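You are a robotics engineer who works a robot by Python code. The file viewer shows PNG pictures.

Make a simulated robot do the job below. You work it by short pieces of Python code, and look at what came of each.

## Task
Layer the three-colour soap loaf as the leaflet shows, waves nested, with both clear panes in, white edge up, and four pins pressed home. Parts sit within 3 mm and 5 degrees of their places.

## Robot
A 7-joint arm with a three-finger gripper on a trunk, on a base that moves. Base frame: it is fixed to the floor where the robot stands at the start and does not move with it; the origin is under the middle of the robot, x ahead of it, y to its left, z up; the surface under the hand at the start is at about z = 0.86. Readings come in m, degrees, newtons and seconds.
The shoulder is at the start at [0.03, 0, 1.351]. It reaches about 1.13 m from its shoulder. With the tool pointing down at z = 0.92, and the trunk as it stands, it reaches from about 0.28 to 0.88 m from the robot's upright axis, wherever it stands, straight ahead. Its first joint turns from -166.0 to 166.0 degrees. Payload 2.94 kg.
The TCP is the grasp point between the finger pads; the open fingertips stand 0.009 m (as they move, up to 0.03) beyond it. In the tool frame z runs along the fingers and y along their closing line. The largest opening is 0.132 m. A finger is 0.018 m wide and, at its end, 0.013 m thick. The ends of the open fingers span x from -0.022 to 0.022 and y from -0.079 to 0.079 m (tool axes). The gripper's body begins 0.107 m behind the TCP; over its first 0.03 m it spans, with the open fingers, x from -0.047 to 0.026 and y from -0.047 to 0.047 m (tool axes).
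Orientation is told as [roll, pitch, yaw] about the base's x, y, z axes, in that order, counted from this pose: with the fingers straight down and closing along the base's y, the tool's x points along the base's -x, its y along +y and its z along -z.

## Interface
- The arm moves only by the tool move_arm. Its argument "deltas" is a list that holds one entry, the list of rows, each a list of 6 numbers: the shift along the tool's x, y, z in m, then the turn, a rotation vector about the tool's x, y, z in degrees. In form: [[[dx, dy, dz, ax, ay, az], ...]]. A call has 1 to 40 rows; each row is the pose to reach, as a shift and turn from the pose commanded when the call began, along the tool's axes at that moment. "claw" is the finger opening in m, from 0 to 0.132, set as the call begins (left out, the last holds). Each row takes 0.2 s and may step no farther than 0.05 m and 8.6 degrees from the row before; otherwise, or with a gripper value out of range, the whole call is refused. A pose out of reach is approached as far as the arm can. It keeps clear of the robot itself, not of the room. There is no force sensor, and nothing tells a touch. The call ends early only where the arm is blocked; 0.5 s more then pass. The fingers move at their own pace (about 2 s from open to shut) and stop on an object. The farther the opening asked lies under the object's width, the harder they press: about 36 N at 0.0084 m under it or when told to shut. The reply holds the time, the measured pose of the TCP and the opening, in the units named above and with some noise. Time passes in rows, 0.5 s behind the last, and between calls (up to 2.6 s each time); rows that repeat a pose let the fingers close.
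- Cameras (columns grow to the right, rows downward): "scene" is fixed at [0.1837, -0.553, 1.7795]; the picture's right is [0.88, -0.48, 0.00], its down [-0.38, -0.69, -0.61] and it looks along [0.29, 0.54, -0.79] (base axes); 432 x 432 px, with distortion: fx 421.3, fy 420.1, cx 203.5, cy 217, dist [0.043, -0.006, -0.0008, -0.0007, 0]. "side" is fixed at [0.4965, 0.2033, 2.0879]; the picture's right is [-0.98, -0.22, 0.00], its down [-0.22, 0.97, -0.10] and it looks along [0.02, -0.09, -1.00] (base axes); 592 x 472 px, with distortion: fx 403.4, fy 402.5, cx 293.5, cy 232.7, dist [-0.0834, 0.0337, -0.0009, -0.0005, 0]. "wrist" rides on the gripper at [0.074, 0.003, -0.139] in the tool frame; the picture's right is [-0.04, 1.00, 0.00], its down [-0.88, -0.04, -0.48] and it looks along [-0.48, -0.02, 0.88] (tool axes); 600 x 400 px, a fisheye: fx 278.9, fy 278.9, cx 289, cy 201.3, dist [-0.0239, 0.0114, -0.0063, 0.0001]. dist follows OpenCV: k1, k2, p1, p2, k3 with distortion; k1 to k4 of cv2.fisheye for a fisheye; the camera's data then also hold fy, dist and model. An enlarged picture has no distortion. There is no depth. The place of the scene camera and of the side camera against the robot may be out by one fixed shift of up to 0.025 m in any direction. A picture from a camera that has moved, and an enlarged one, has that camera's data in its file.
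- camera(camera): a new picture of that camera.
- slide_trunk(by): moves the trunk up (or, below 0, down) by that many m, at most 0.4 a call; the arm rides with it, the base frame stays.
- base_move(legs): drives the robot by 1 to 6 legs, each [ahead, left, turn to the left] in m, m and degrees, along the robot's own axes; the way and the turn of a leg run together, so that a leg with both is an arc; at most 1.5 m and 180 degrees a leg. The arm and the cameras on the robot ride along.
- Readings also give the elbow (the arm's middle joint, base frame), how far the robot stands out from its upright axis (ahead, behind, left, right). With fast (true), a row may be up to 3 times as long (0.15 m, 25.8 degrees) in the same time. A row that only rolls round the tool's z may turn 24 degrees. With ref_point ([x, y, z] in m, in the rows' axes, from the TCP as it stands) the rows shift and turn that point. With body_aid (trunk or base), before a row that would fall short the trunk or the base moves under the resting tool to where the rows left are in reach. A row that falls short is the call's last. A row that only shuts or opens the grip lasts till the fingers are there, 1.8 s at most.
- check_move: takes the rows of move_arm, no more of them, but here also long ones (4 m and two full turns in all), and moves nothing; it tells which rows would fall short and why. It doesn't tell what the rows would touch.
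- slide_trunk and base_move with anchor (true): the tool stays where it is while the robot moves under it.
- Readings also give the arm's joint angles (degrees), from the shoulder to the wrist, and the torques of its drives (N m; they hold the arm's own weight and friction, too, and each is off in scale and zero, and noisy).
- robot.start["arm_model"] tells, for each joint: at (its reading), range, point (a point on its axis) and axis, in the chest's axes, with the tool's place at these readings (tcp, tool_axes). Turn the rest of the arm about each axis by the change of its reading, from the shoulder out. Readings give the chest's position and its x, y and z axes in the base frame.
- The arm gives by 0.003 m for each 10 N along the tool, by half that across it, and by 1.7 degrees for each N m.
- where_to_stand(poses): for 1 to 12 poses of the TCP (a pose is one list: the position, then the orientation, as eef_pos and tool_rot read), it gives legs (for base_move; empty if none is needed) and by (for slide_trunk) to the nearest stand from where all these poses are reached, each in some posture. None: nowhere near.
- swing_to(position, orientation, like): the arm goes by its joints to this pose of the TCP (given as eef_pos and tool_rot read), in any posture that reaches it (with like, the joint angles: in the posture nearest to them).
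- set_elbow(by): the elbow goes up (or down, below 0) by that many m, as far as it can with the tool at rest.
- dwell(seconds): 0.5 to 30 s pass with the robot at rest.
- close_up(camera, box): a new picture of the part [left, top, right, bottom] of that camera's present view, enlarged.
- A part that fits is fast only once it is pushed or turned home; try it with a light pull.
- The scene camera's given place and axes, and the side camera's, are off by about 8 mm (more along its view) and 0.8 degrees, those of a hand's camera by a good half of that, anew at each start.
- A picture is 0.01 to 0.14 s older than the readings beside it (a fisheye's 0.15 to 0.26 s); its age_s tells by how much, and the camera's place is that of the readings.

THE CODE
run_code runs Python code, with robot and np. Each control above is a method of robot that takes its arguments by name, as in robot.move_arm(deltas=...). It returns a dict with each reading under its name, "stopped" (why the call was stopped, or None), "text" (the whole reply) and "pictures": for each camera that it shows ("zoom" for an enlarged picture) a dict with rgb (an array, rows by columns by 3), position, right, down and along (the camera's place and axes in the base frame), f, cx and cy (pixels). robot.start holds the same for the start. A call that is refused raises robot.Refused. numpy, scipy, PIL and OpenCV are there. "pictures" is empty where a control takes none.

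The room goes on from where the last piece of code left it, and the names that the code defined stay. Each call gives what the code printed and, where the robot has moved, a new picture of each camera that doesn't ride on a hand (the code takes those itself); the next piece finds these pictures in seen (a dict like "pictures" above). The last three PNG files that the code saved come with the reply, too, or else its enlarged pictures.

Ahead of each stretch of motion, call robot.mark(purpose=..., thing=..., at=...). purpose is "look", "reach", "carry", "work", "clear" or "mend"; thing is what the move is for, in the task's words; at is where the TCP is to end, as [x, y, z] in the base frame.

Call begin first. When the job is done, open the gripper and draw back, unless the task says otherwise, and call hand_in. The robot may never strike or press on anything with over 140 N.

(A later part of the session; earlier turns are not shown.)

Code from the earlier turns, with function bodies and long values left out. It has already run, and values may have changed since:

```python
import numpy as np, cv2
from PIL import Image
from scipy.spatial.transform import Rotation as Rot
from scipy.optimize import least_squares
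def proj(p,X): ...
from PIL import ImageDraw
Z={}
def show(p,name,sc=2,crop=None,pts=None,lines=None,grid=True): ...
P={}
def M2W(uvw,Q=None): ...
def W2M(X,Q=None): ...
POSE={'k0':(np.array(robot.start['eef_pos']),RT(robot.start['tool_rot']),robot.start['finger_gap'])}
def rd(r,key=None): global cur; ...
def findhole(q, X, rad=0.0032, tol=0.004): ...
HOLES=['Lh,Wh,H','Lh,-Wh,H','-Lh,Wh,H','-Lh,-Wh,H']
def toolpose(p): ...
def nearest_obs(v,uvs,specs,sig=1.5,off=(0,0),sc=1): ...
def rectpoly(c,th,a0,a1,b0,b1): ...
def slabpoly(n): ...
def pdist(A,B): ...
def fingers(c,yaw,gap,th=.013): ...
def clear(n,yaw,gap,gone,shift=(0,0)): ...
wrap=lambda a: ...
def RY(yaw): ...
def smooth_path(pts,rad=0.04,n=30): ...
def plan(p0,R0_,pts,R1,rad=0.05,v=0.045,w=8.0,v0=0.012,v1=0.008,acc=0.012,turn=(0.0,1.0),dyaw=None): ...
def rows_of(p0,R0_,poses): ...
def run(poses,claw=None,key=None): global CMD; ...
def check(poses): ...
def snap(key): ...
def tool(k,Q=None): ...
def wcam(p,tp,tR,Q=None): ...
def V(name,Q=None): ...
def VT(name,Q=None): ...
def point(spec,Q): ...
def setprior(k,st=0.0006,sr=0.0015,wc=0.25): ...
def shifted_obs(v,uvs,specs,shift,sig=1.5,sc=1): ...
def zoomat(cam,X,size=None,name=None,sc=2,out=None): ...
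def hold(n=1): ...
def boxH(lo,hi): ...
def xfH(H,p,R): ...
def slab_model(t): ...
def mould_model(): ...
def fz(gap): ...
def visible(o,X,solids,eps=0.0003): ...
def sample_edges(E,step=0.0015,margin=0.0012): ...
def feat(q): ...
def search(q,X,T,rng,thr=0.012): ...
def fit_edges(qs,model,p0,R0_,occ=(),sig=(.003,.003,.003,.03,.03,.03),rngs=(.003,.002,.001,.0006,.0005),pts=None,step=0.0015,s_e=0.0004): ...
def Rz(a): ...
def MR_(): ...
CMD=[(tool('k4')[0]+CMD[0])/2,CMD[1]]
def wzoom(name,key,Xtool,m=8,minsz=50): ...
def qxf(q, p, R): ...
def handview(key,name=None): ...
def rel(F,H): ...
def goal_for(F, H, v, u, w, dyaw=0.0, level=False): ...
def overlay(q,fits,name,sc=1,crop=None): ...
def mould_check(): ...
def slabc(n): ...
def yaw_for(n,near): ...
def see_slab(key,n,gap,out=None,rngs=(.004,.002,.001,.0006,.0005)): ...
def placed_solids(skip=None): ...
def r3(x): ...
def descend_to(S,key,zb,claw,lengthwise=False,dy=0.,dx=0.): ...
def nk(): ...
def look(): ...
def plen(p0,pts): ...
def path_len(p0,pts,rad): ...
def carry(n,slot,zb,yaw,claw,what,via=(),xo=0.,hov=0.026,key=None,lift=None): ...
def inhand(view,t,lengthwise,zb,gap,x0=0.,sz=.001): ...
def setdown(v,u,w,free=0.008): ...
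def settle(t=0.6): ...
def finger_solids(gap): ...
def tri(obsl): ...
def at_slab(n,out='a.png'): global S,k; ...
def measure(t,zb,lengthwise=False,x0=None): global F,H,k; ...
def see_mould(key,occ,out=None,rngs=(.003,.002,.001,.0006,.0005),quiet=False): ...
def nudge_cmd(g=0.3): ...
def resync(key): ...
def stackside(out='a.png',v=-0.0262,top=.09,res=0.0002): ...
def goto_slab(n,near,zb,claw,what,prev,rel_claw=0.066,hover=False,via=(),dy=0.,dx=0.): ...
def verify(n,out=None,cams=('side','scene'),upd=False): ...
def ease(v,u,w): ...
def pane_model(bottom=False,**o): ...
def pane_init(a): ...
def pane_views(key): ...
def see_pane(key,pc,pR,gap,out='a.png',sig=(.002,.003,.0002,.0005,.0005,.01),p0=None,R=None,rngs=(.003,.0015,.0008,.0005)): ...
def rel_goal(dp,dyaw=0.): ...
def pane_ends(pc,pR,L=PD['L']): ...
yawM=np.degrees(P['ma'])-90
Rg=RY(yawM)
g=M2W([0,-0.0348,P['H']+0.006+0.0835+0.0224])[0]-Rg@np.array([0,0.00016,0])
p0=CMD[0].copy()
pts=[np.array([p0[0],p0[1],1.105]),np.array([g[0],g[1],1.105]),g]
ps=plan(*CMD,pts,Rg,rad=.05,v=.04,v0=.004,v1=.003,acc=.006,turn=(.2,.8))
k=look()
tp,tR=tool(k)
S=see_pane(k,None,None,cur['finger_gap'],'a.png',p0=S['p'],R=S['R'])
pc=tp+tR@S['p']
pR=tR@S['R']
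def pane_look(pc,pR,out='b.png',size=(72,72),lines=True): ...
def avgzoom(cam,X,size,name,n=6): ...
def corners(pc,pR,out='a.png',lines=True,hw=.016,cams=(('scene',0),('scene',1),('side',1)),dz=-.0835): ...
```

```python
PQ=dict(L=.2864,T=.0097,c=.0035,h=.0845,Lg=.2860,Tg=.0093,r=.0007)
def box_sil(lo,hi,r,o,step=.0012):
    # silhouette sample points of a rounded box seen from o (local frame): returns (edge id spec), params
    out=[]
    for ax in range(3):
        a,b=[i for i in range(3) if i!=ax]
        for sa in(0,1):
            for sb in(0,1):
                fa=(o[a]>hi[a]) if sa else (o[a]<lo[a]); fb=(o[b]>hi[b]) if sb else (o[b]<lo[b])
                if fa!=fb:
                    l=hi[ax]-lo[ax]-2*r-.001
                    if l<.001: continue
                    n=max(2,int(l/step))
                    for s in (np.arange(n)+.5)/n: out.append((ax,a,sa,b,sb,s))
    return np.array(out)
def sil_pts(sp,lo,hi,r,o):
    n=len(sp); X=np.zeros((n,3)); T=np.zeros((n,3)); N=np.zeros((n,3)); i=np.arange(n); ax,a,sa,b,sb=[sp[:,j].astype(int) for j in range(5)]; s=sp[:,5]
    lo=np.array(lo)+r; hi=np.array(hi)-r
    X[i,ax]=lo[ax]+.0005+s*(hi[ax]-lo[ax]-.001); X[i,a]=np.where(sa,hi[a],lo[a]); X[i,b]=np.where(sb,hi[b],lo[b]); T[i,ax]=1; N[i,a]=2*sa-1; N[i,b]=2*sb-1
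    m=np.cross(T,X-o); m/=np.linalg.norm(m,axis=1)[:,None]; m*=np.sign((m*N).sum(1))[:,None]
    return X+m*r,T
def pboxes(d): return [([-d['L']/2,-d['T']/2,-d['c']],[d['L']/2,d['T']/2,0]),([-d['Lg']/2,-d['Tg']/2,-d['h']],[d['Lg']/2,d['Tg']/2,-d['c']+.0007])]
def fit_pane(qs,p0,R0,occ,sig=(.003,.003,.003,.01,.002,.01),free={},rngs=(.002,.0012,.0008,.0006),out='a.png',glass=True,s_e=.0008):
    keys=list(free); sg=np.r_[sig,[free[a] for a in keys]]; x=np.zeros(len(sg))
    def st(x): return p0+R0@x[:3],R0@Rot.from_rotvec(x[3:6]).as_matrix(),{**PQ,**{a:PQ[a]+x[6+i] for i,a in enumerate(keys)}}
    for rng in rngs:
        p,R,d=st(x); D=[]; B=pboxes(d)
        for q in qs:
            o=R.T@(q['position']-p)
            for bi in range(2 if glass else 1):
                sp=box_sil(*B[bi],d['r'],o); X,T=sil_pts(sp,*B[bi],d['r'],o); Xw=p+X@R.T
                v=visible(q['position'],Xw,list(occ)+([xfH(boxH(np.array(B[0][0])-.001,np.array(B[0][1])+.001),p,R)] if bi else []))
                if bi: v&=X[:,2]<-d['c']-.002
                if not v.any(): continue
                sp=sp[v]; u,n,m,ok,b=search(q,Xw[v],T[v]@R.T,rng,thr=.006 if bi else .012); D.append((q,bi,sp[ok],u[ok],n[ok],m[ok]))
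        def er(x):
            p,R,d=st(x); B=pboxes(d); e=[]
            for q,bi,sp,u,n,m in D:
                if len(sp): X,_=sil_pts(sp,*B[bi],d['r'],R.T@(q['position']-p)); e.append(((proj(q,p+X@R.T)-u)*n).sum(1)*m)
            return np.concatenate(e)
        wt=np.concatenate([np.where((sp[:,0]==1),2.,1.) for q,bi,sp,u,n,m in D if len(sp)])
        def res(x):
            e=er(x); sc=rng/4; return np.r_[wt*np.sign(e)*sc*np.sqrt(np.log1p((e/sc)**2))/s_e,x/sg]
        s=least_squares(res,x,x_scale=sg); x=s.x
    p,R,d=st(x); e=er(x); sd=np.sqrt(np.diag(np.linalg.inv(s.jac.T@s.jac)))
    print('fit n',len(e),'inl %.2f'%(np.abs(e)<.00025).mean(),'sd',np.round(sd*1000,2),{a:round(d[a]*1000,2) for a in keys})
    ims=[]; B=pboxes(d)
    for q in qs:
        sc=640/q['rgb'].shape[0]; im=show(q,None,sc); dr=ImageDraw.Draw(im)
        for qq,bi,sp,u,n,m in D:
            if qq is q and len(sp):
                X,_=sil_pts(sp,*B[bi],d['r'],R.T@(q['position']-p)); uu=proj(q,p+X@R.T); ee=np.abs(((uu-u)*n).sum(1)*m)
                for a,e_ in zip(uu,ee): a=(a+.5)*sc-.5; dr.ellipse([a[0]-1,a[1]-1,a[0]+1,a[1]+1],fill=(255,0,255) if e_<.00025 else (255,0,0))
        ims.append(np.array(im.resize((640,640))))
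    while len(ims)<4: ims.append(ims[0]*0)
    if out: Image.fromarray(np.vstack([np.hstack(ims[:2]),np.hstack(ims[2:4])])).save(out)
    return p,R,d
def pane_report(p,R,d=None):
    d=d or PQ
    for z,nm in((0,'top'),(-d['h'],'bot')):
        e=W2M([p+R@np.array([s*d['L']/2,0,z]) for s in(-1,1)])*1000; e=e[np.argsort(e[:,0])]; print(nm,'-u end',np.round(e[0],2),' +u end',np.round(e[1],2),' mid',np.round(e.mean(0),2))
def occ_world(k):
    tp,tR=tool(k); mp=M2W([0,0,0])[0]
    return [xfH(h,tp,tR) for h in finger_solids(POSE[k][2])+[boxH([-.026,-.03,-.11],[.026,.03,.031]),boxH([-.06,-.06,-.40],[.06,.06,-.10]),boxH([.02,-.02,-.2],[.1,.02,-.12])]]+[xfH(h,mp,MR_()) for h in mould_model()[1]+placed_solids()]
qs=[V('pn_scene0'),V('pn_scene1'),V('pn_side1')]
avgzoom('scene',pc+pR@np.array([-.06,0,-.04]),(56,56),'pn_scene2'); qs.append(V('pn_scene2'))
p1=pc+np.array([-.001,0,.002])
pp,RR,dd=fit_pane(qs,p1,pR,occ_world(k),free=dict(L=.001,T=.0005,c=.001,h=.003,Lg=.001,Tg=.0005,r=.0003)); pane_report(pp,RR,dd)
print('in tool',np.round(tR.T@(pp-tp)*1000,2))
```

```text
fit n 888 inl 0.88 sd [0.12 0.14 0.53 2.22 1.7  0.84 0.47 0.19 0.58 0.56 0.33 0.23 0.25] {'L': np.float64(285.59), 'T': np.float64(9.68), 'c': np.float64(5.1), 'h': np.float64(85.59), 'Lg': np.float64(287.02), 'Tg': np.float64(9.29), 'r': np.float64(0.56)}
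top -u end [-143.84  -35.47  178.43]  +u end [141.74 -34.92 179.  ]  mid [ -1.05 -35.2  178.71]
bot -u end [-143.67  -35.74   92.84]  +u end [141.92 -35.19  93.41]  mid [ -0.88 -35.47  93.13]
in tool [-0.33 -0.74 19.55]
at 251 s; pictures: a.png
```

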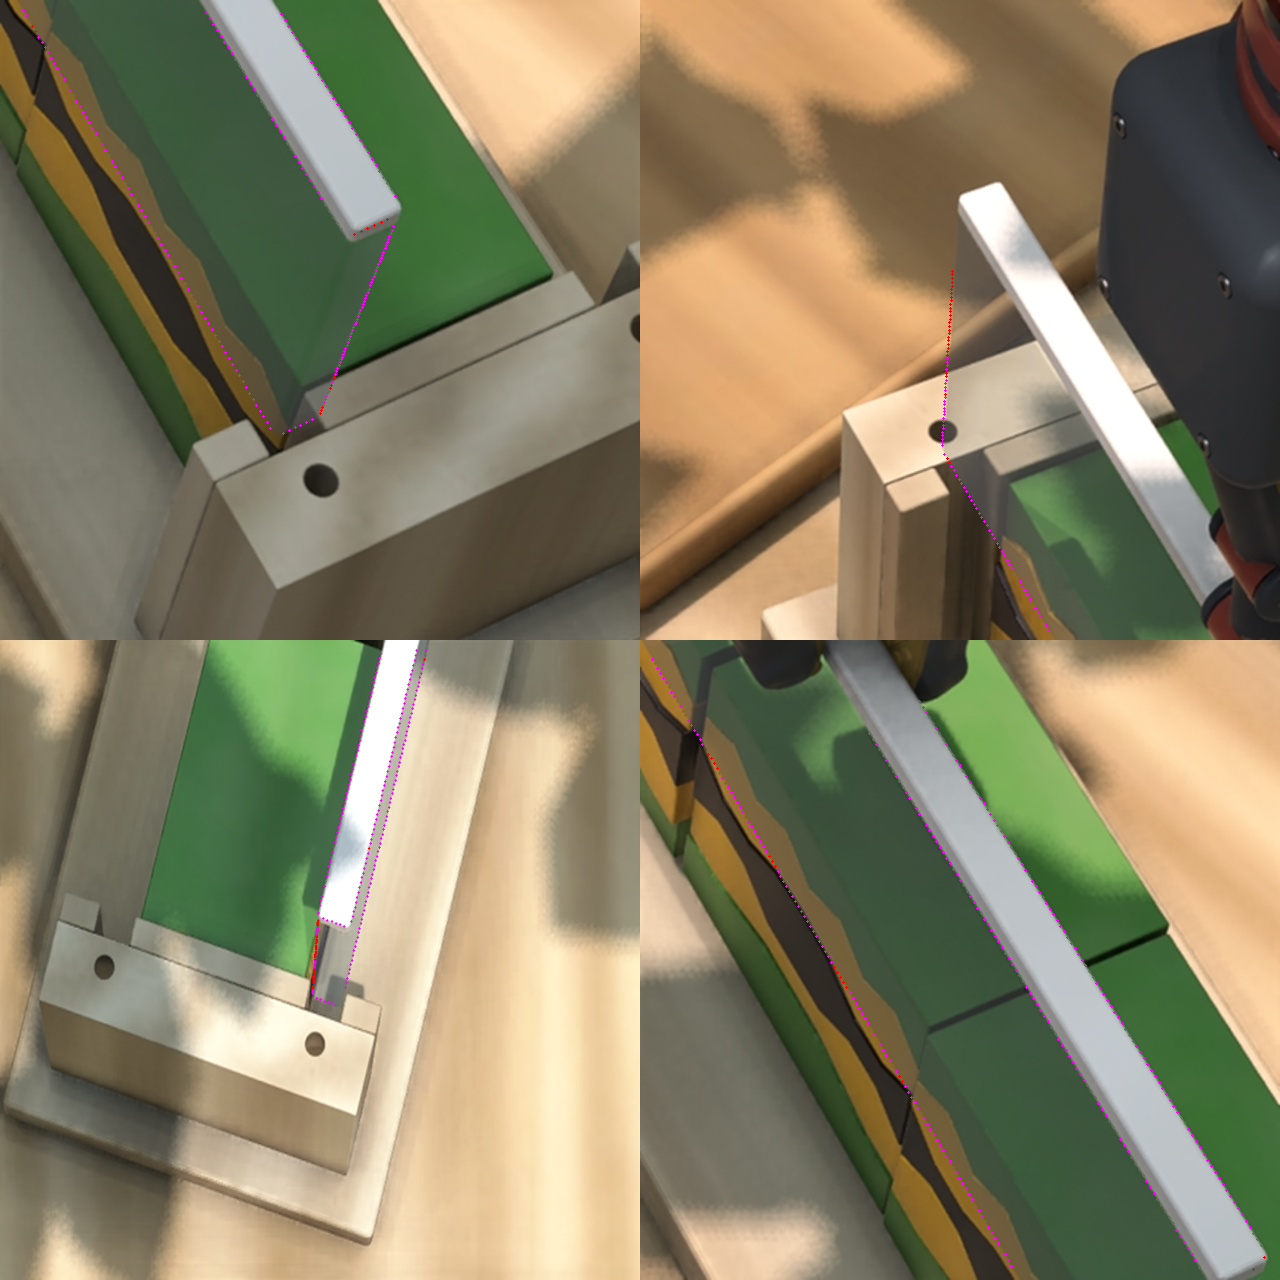

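```python
def occ_world(k):
    tp,tR=tool(k); mp=M2W([0,0,0])[0]
    return [xfH(h,tp,tR) for h in [boxH([-.026,-.033,-.11],[.026,.033,.031]),boxH([-.05,-.05,-.17],[.03,.05,-.10])]]+[xfH(h,mp,MR_()) for h in mould_model()[1]+placed_solids()]
PQ.update(c=.004,h=.085)
avgzoom('scene',pc+pR@np.array([-.143,0,-.0]),(30,30),'pn_scene3'); 
qs=[V('pn_scene0'),V('pn_scene1'),V('pn_side1'),V('pn_scene2')]
pp,RR,dd=fit_pane(qs,pp,RR,occ_world(k),free=dict(L=.001,T=.0005,c=.001,h=.003,Lg=.001,Tg=.0005,r=.0003),rngs=(.0012,.0008,.0006)); pane_report(pp,RR,dd)
print('in tool',np.round(tR.T@(pp-tp)*1000,2))
def draw_sil(q,p,R,d,X,hw=.012,sz=440):
    u=proj(q,X)[0]; s=q['f']/((X-q['position'])@q['along']); h=int(hw*s); crop=[int(u[0]-h),int(u[1]-h),int(u[0]+h),int(u[1]+h)]; sc=sz/(crop[2]-crop[0])
    a=np.array(show(q,None,sc,crop).resize((sz,sz))).astype(np.float32); lo,hi=np.percentile(a,[1,99]); a=np.clip((a-lo)/(hi-lo),0,1)**.8*255
    im=Image.fromarray(a.astype(np.uint8)); dr=ImageDraw.Draw(im); o=R.T@(q['position']-p)
    for b in pboxes(d):
        sp=box_sil(*b,d['r'],o,.0008); Y,_=sil_pts(sp,*b,d['r'],o)
        for a in proj(q,p+Y@R.T): a=(a-crop[:2]+.5)*sc-.5; dr.ellipse([a[0]-1,a[1]-1,a[0]+1,a[1]+1],fill=(255,0,255))
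    return np.array(im)
def sil_view(pp,RR,dd,out,lst=(('pn_scene0',-1),('pn_scene1',1),('pn_side1',1))):
    sx=np.sign(RR[1,0])
    Image.fromarray(np.vstack([np.hstack([draw_sil(V(n),pp,RR,dd,pp+RR@np.array([s*sx*.142,0,z])) for n,s in lst]) for z in(0,-dd['h'])])).save(out)
sil_view(pp,RR,dd,'b.png')
```

```text
fit n 957 inl 0.94 sd [0.11 0.11 0.36 1.79 1.58 0.73 0.32 0.16 0.52 0.51 0.34 0.2  0.25] {'L': np.float64(286.73), 'T': np.float64(9.54), 'c': np.float64(5.55), 'h': np.float64(85.75), 'Lg': np.float64(286.49), 'Tg': np.float64(9.31), 'r': np.float64(0.55)}
top -u end [-144.82  -35.55  178.8 ]  +u end [141.91 -34.95 179.59]  mid [ -1.45 -35.25 179.2 ]
bot -u end [-144.58  -35.85   93.05]  +u end [142.15 -35.25  93.85]  mid [ -1.21 -35.55  93.45]
in tool [-0.73 -0.8  19.06]
at 251 s; pictures: a.png, b.png
```

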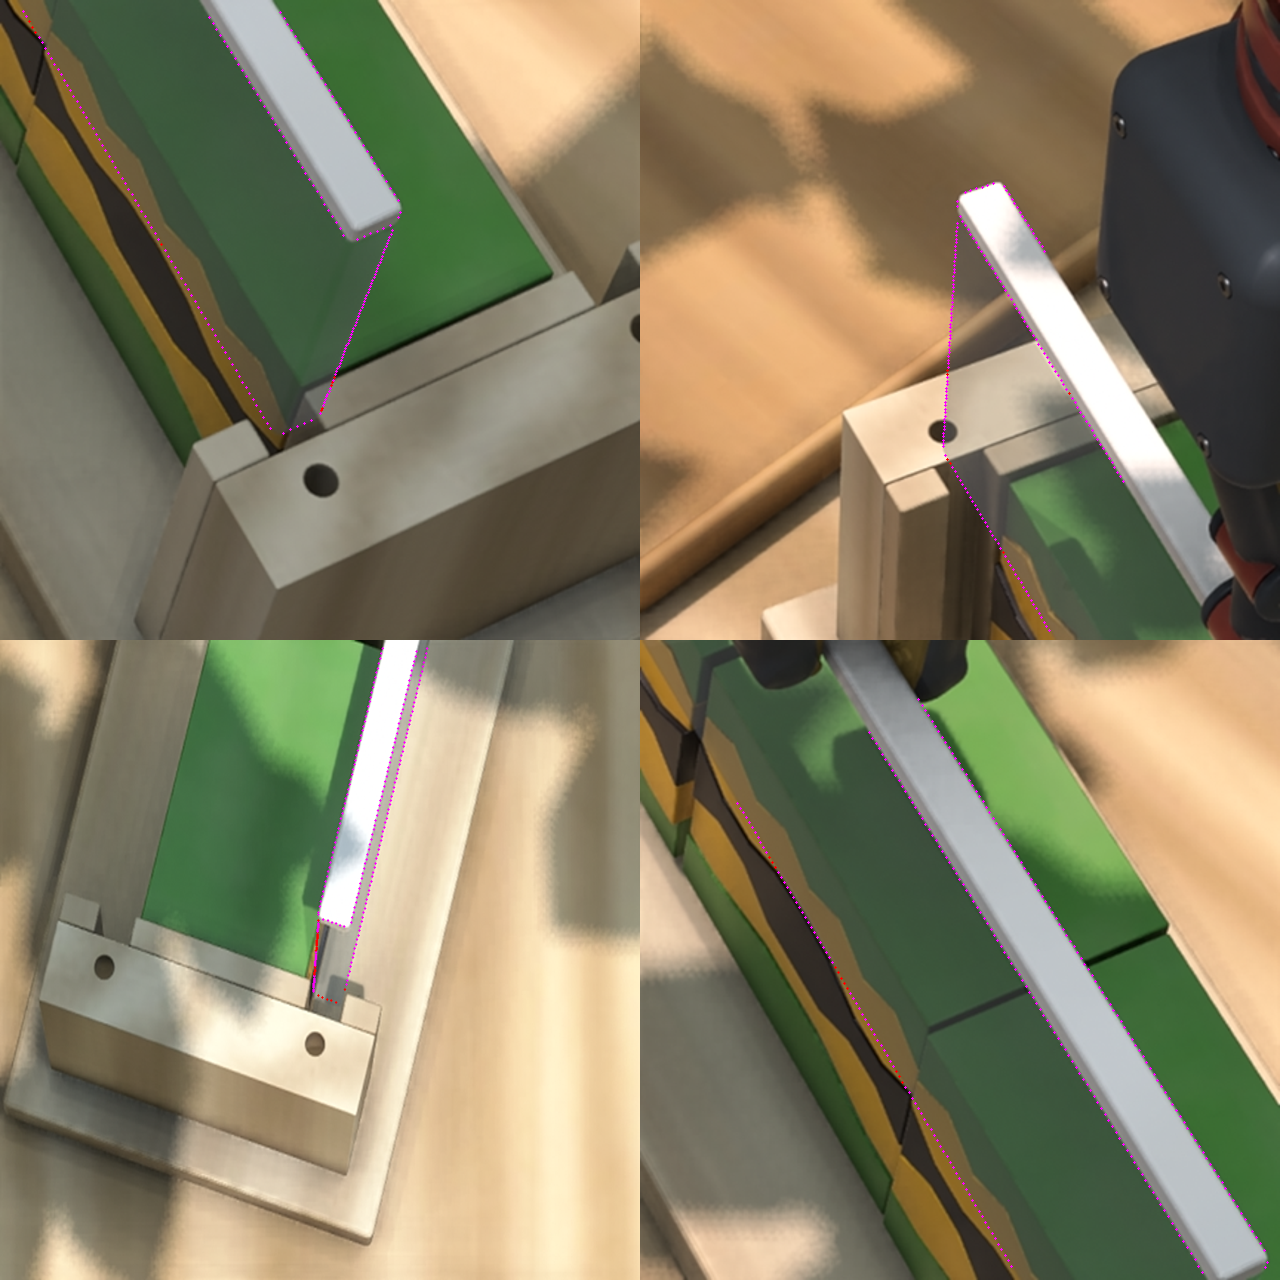

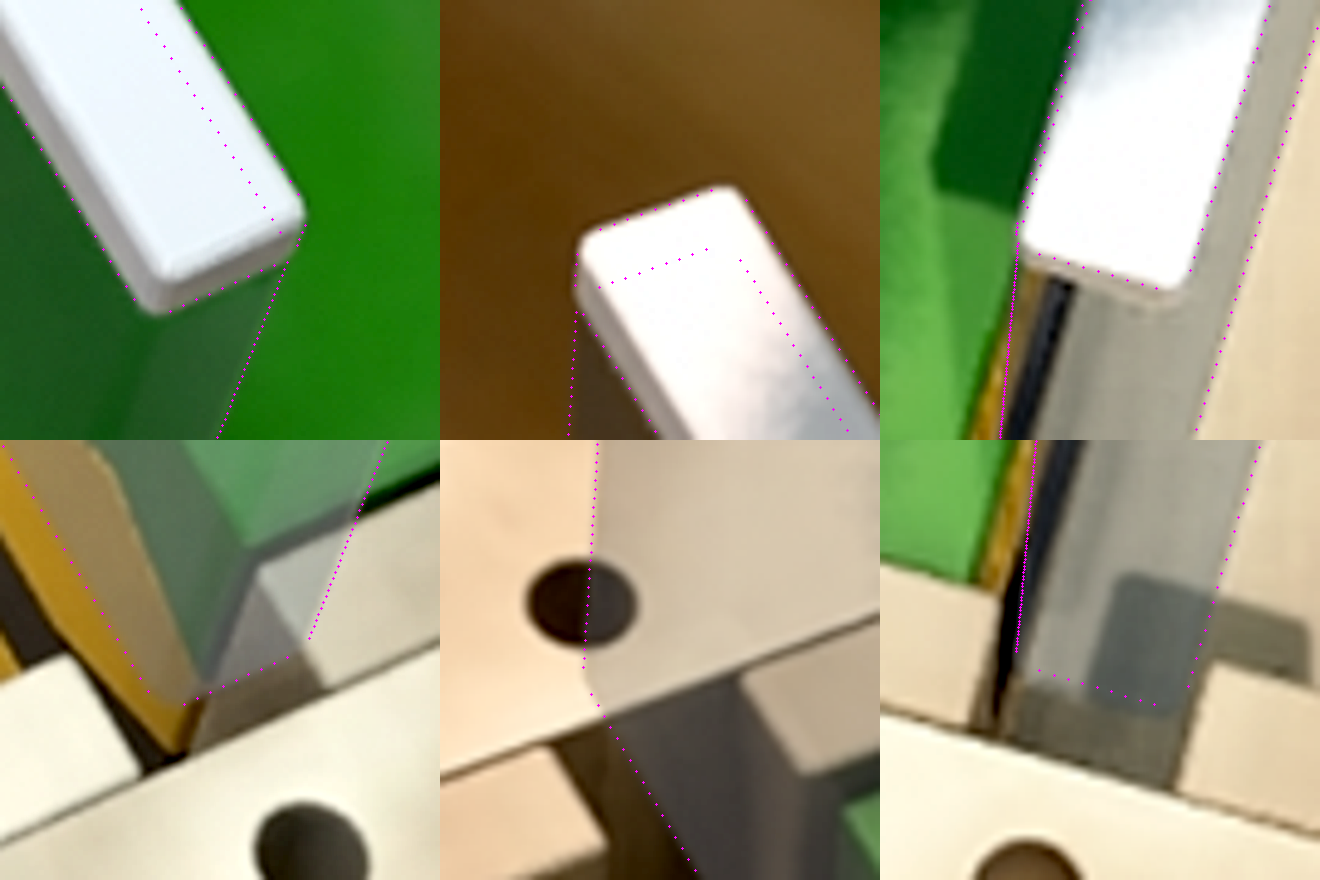

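```python
q=V('pn_side1')
for h in HOLES[:2]:
    uv,Y,mx,r=findhole(q,point(h,P)); print(h,np.round((W2M(Y)-W2M(point(h,P)))[0]*1000,2),round(mx,2))
PQ.update(c=.005,h=.0852,L=.2866,Lg=.2866,T=.0095,Tg=.0095,r=.0006)
sx=np.sign(RR[1,0]); R1=RR@Rot.from_rotvec([0,sx*.0028*np.sign(RR[2,2]),0]).as_matrix(); pane_report(pp,R1)
p1=pp+MR_()@np.array([.0001,.0006,-.0006])
pp2,RR2,dd2=fit_pane(qs,p1,R1,occ_world(k),free=dict(L=.0005,T=.0003,c=.001,h=.001,Lg=.0005,Tg=.0003,r=.0003),rngs=(.0005,.0005)); pane_report(pp2,RR2,dd2)
print('in tool',np.round(tR.T@(pp2-tp)*1000,2)); sil_view(pp2,RR2,dd2,'b.png')
```

```text
Lh,Wh,H [-0.18 -0.02  0.  ] 0.89
Lh,-Wh,H [-0.09  0.03  0.  ] 0.89
top -u end [-144.75  -35.55  179.2 ]  +u end [141.85 -34.95 179.19]  mid [ -1.45 -35.25 179.2 ]
bot -u end [-144.75  -35.85   94.  ]  +u end [141.85 -35.25  93.99]  mid [ -1.45 -35.55  94.  ]
fit n 966 inl 0.92 sd [0.14 0.11 0.35 1.65 1.6  0.71 0.32 0.14 0.46 0.45 0.3  0.18 0.23] {'L': np.float64(286.96), 'T': np.float64(9.45), 'c': np.float64(5.8), 'h': np.float64(85.64), 'Lg': np.float64(286.64), 'Tg': np.float64(9.37), 'r': np.float64(0.54)}
top -u end [-144.84  -35.65  179.19]  +u end [142.12 -34.88 179.42]  mid [ -1.36 -35.26 179.31]
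bot -u end [-144.77  -35.98   93.55]  +u end [142.19 -35.21  93.78]  mid [ -1.29 -35.59  93.66]
in tool [-0.64 -0.81 18.95]
at 251 s; pictures: a.png, b.png
```

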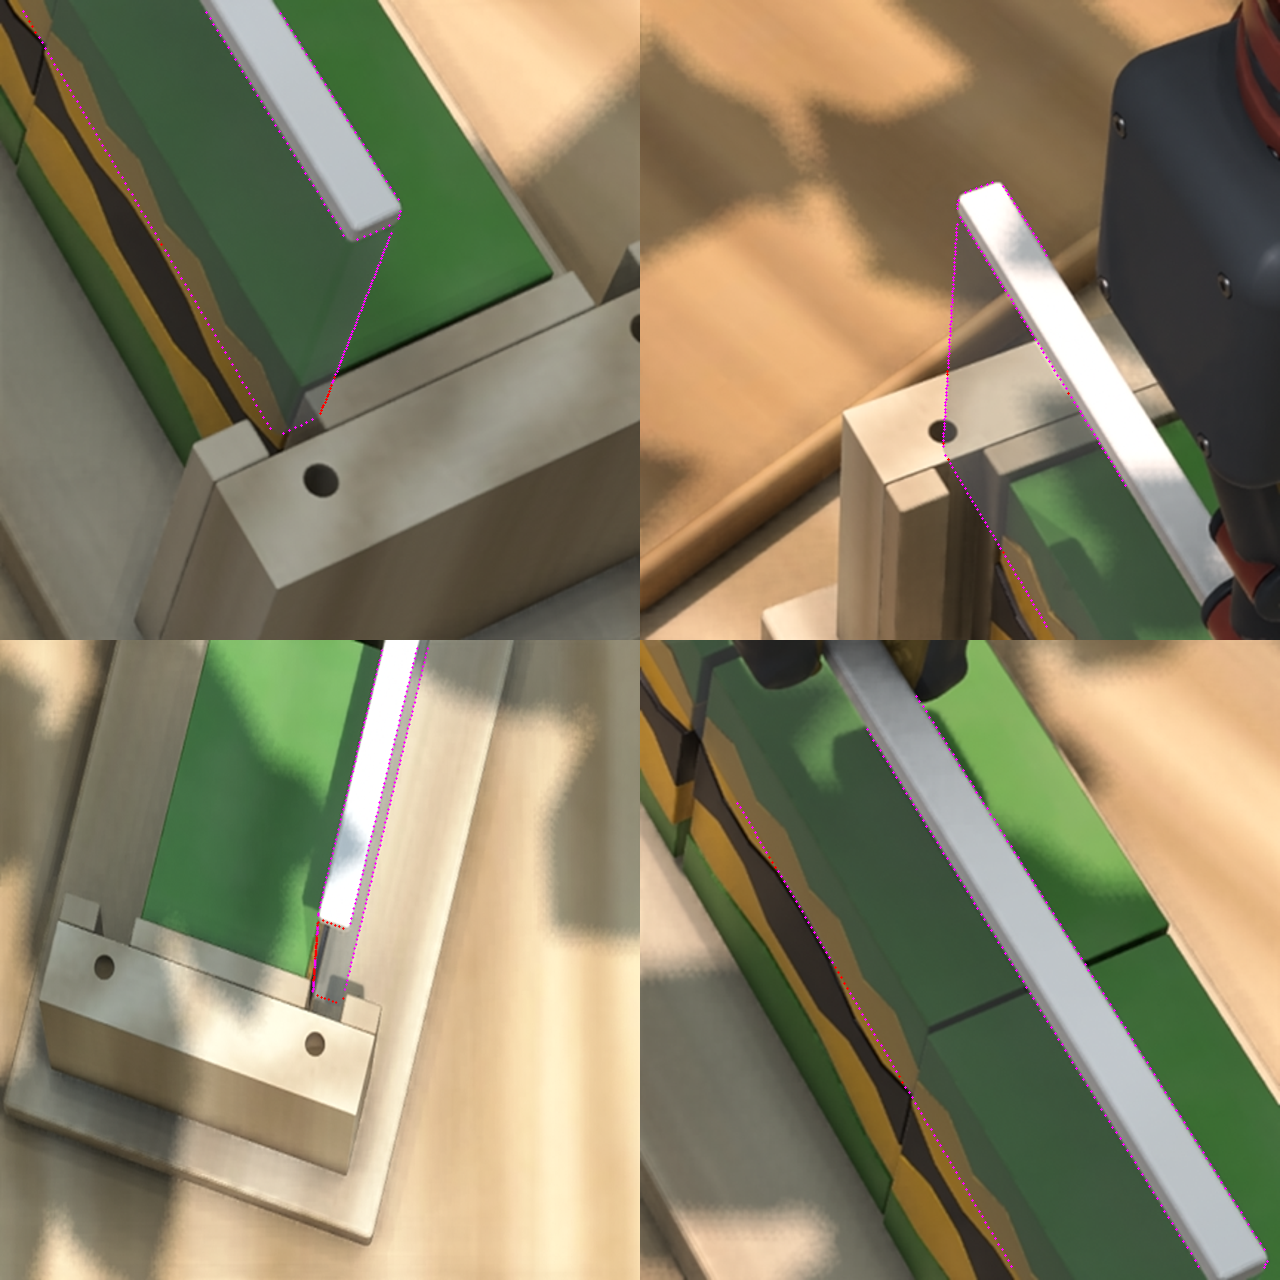

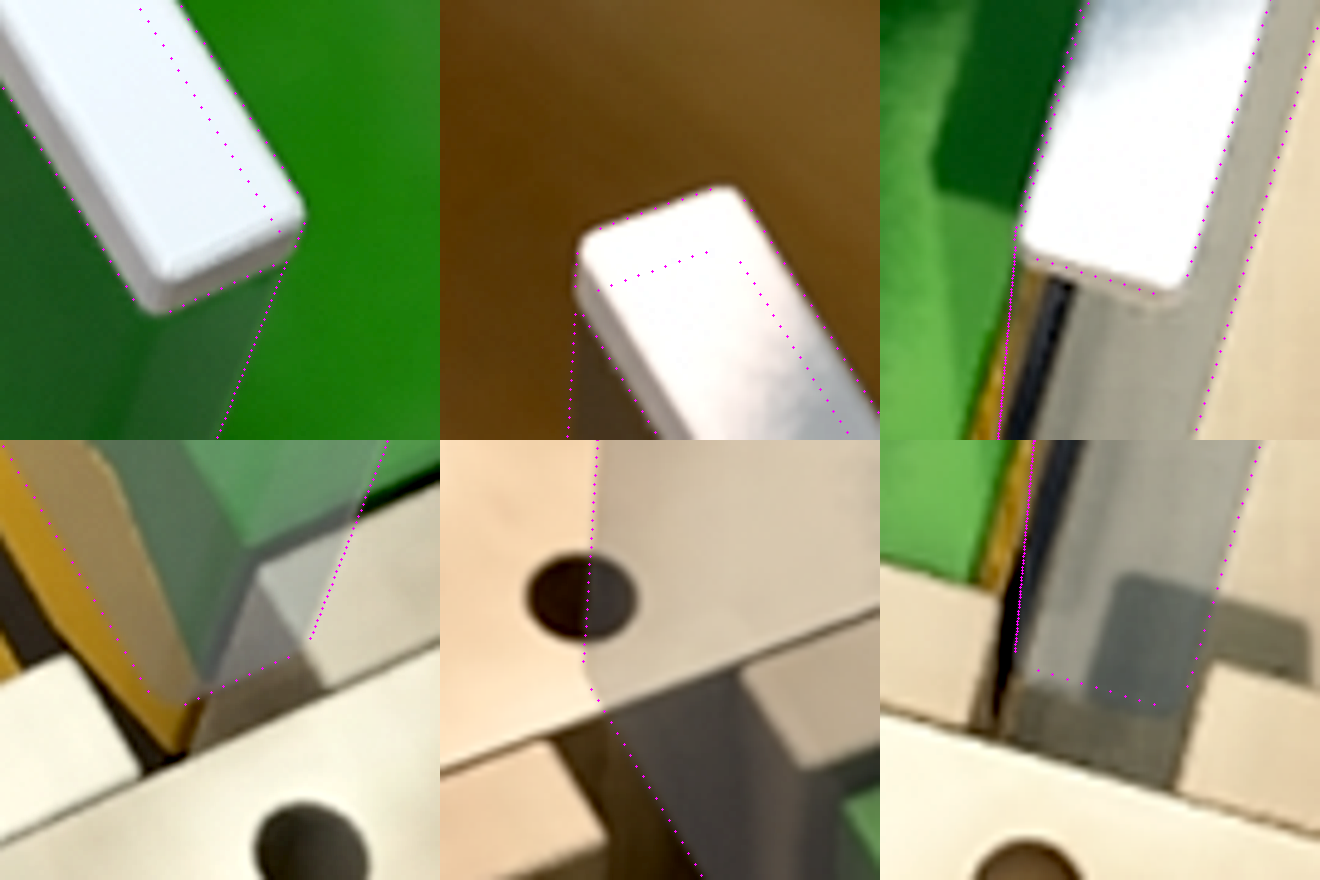

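```python
PQ.update(c=.0055,h=.0855,L=.2868,Lg=.2866,T=.0095,Tg=.0094,r=.00055)
PH=dict(p=tR.T@(pp2-tp),R=tR.T@RR2)   # pane in the tool frame, as the fixed cameras see it
def mstep(dv,du,dw,dyaw=0.,n=3):
    g=CMD[0]+MR_()@np.array([dv,du,dw])/1000; out=[]
    for i in range(1,n+1):
        s=i/n; s=s*s*(3-2*s) if n>2 else s
        out.append((CMD[0]+(g-CMD[0])*s,Rz(dyaw*s)@CMD[1]))
    return out
def pane_meas(k,out='a.png',out2='b.png',rngs=(.0015,.0008,.0005),extra=()):
    tp,tR=tool(k); p=tp+tR@PH['p']; R=tR@PH['R']; sx=np.sign(R[1,0]); qs=[]
    for nm,cam,x,z in (('pn_scene0','scene',-.143,-.045),('pn_scene1','scene',.143,-.045),('pn_side1','side',.143,-.045),('pn_scene2','scene',-.06,-.04))+tuple(extra):
        qs.append(avgzoom(cam,p+R@np.array([x*sx,0,z*np.sign(R[2,2])]),(56,56),nm,4))
    print('predicted'); pane_report(p,R)
    p,R,d=fit_pane(qs,p,R,occ_world(k),rngs=rngs,out=out,sig=(.002,.002,.002,.005,.002,.005)); pane_report(p,R,d)
    if out2: sil_view(p,R,d,out2)
    return p,R
run(mstep(.7,.7,-5.5,.12,3)); settle(.5); k=look(); print(cur['joint_torques'] if 'joint_torques' in cur else cur.keys())
pp,RR=pane_meas(k)
```

```text
t 251.8 pos [0.508, -0.1786, 1.0671] rot [0.1, 0.1, -94.3] gap 0.0095 stop None j [35.1, 24.7, 31.1, 88.1, 0.2, 35.7, 59.0]
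   rows 3 reading-cmd mm [-1.2 -0.7 -0.6] deg [ 0.09 -0.11 -0.05]
t 252.3 pos [0.5081, -0.1787, 1.067] rot [0.1, 0.1, -94.3] gap 0.0095 stop None j [35.1, 24.8, 31.1, 88.1, 0.2, 35.8, 59.0]
   cam-cmd mm [ 0.2 -0.9  0.8] deg [ 0.05 -0.03 -0.19] age 0.228
dict_keys(['stopped', 'text', 't', 'eef_pos', 'tool_rot', 'finger_gap', 'joint angles', 'joint torques', 'elbow', 'trunk travel left (down, up)', 'robot x, y, heading', 'stands out', 'chest position', 'chest axes', 'pictures'])
predicted
top -u end [-144.23  -35.81  172.69]  +u end [142.57 -35.16 172.82]  mid [ -0.83 -35.49 172.75]
bot -u end [-144.19  -36.11   87.19]  +u end [142.61 -35.46  87.32]  mid [ -0.79 -35.78  87.25]
fit n 955 inl 0.89 sd [0.12 0.1  0.29 0.94 1.35 0.61] {}
top -u end [-144.02  -35.02  172.39]  +u end [142.78 -34.27 172.77]  mid [ -0.62 -34.65 172.58]
bot -u end [-143.91  -35.33   86.89]  +u end [142.89 -34.58  87.27]  mid [ -0.51 -34.95  87.08]
at 252 s; pictures: scene, side, a.png, b.png
```

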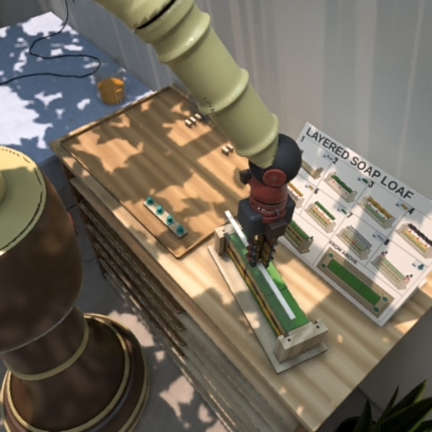

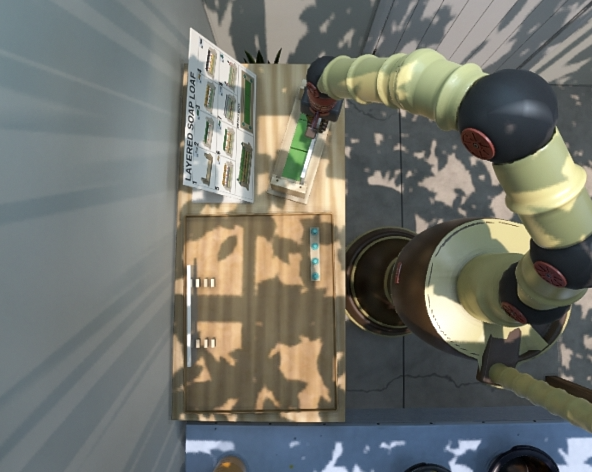

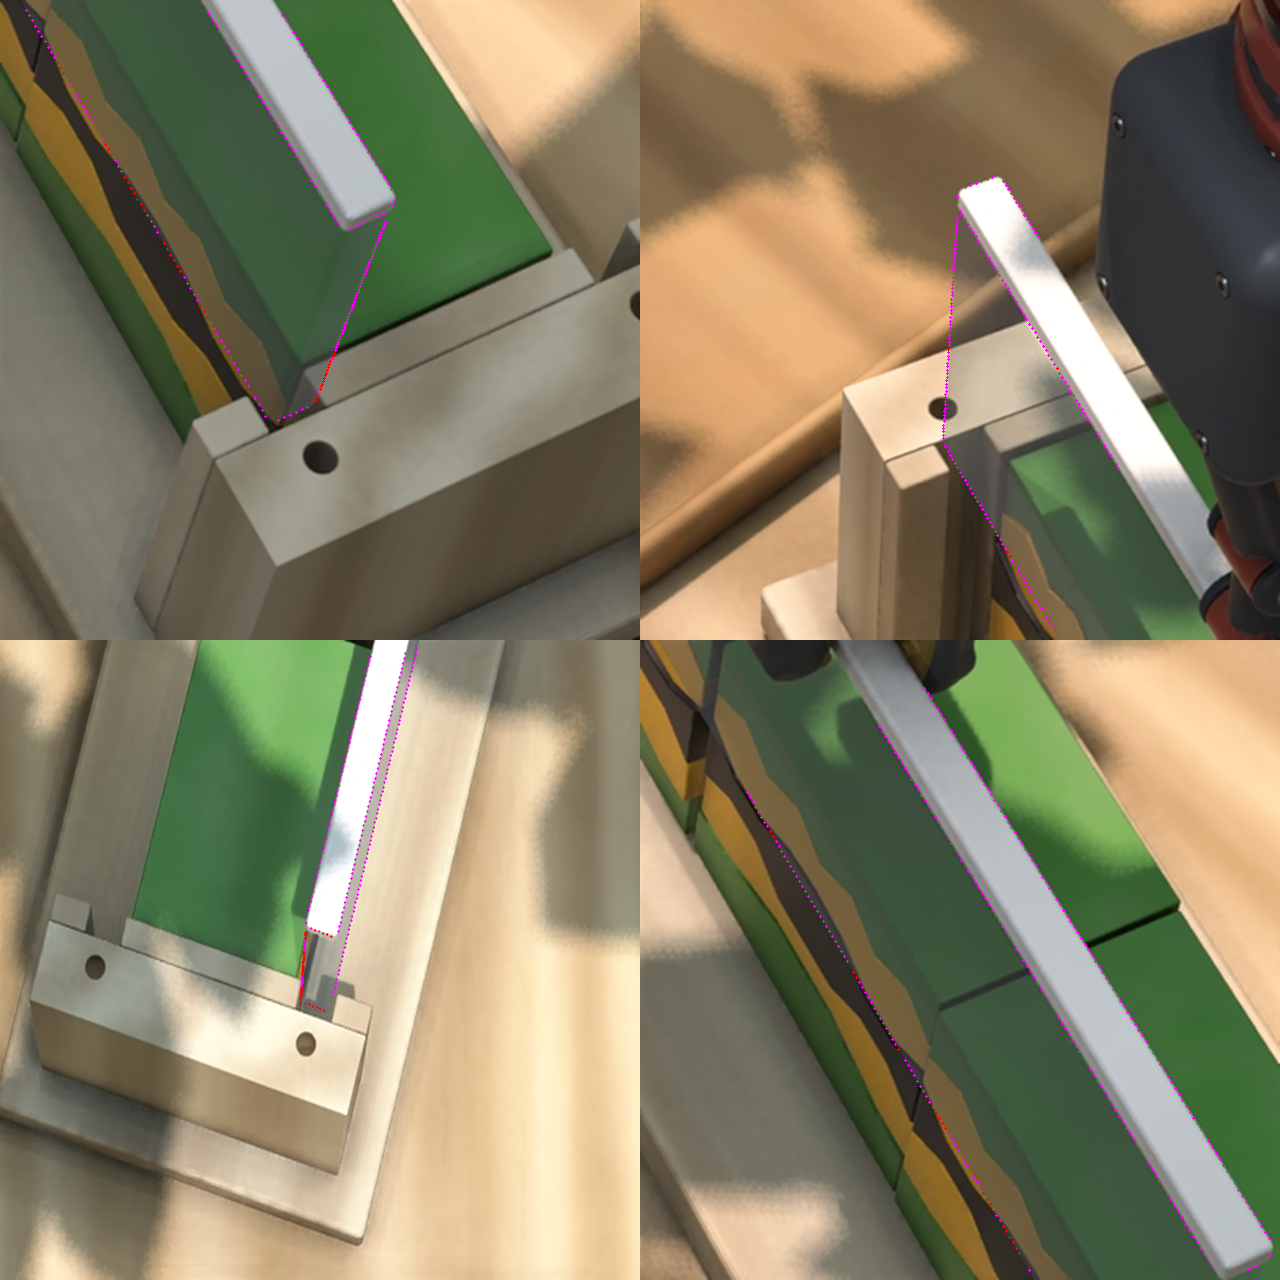

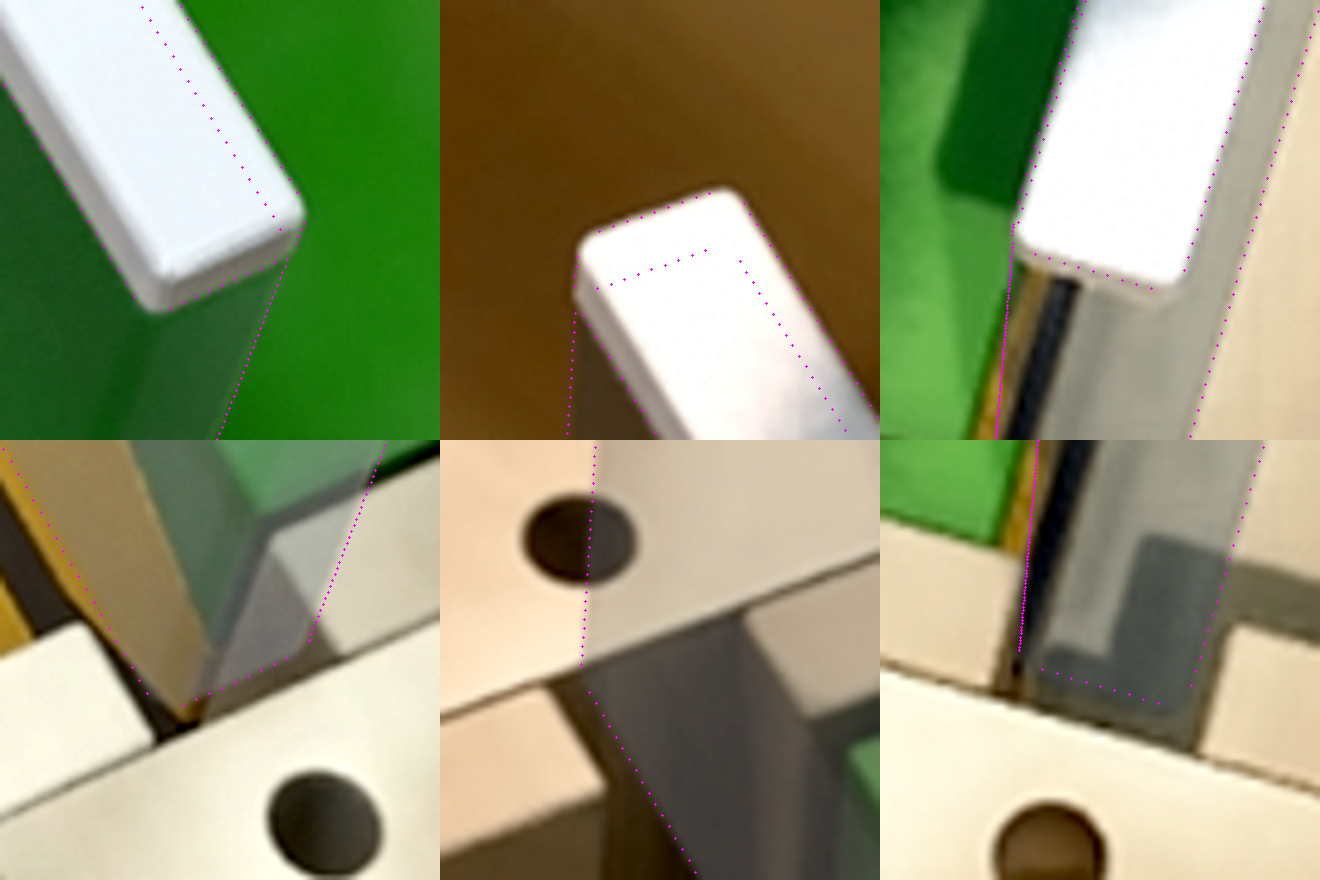

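```python
print(cur['joint torques'])
g=CMD[0]+MR_()@np.array([0.0001,0.0001,-0.009]); Rg=Rz(.1)@CMD[1]
ps=plan(*CMD,[g],Rg,v=.0025,v0=.0012,v1=.002,acc=.001,turn=(0,.2)); print([round((p[2]-CMD[0][2])*1000,1) for p,R in ps])
run(ps); settle(.5); k=look(); print(cur['joint torques'])
pp,RR=pane_meas(k)
```

```text
[-0.22, -42.1, -26.59, -11.31, -0.08, -0.16, 0.01]
[np.float64(-1.7), np.float64(-4.1), np.float64(-6.6), np.float64(-9.0)]
t 253.6 pos [0.5089, -0.1787, 1.0603] rot [0.0, 0.2, -94.3] gap 0.0095 stop None j [35.1, 25.4, 31.4, 87.8, 0.2, 35.1, 59.0]
   rows 4 reading-cmd mm [-0.4 -0.9  1.6] deg [ 0.2  -0.01 -0.15]
t 254.1 pos [0.509, -0.1789, 1.0604] rot [0.1, 0.1, -94.3] gap 0.0095 stop None j [35.1, 25.4, 31.4, 87.8, 0.2, 35.0, 59.0]
   cam-cmd mm [-1.  -1.   0.8] deg [ 0.1   0.1  -0.37] age 0.206
[-0.21, -41.86, -26.6, -11.2, -0.06, -0.17, 0.04]
predicted
top -u end [-144.31  -35.93  164.99]  +u end [142.49 -35.09 165.21]  mid [ -0.91 -35.51 165.1 ]
bot -u end [-144.25  -36.32   79.49]  +u end [142.55 -35.47  79.71]  mid [ -0.85 -35.9   79.6 ]
fit n 932 inl 0.91 sd [0.1  0.08 0.23 0.87 1.24 0.51] {}
top -u end [-143.6   -35.07  164.05]  +u end [143.2  -34.39 164.53]  mid [ -0.2  -34.73 164.29]
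bot -u end [-143.46  -35.4    78.55]  +u end [143.34 -34.72  79.03]  mid [ -0.06 -35.06  78.79]
at 254 s; pictures: scene, side, a.png, b.png
```

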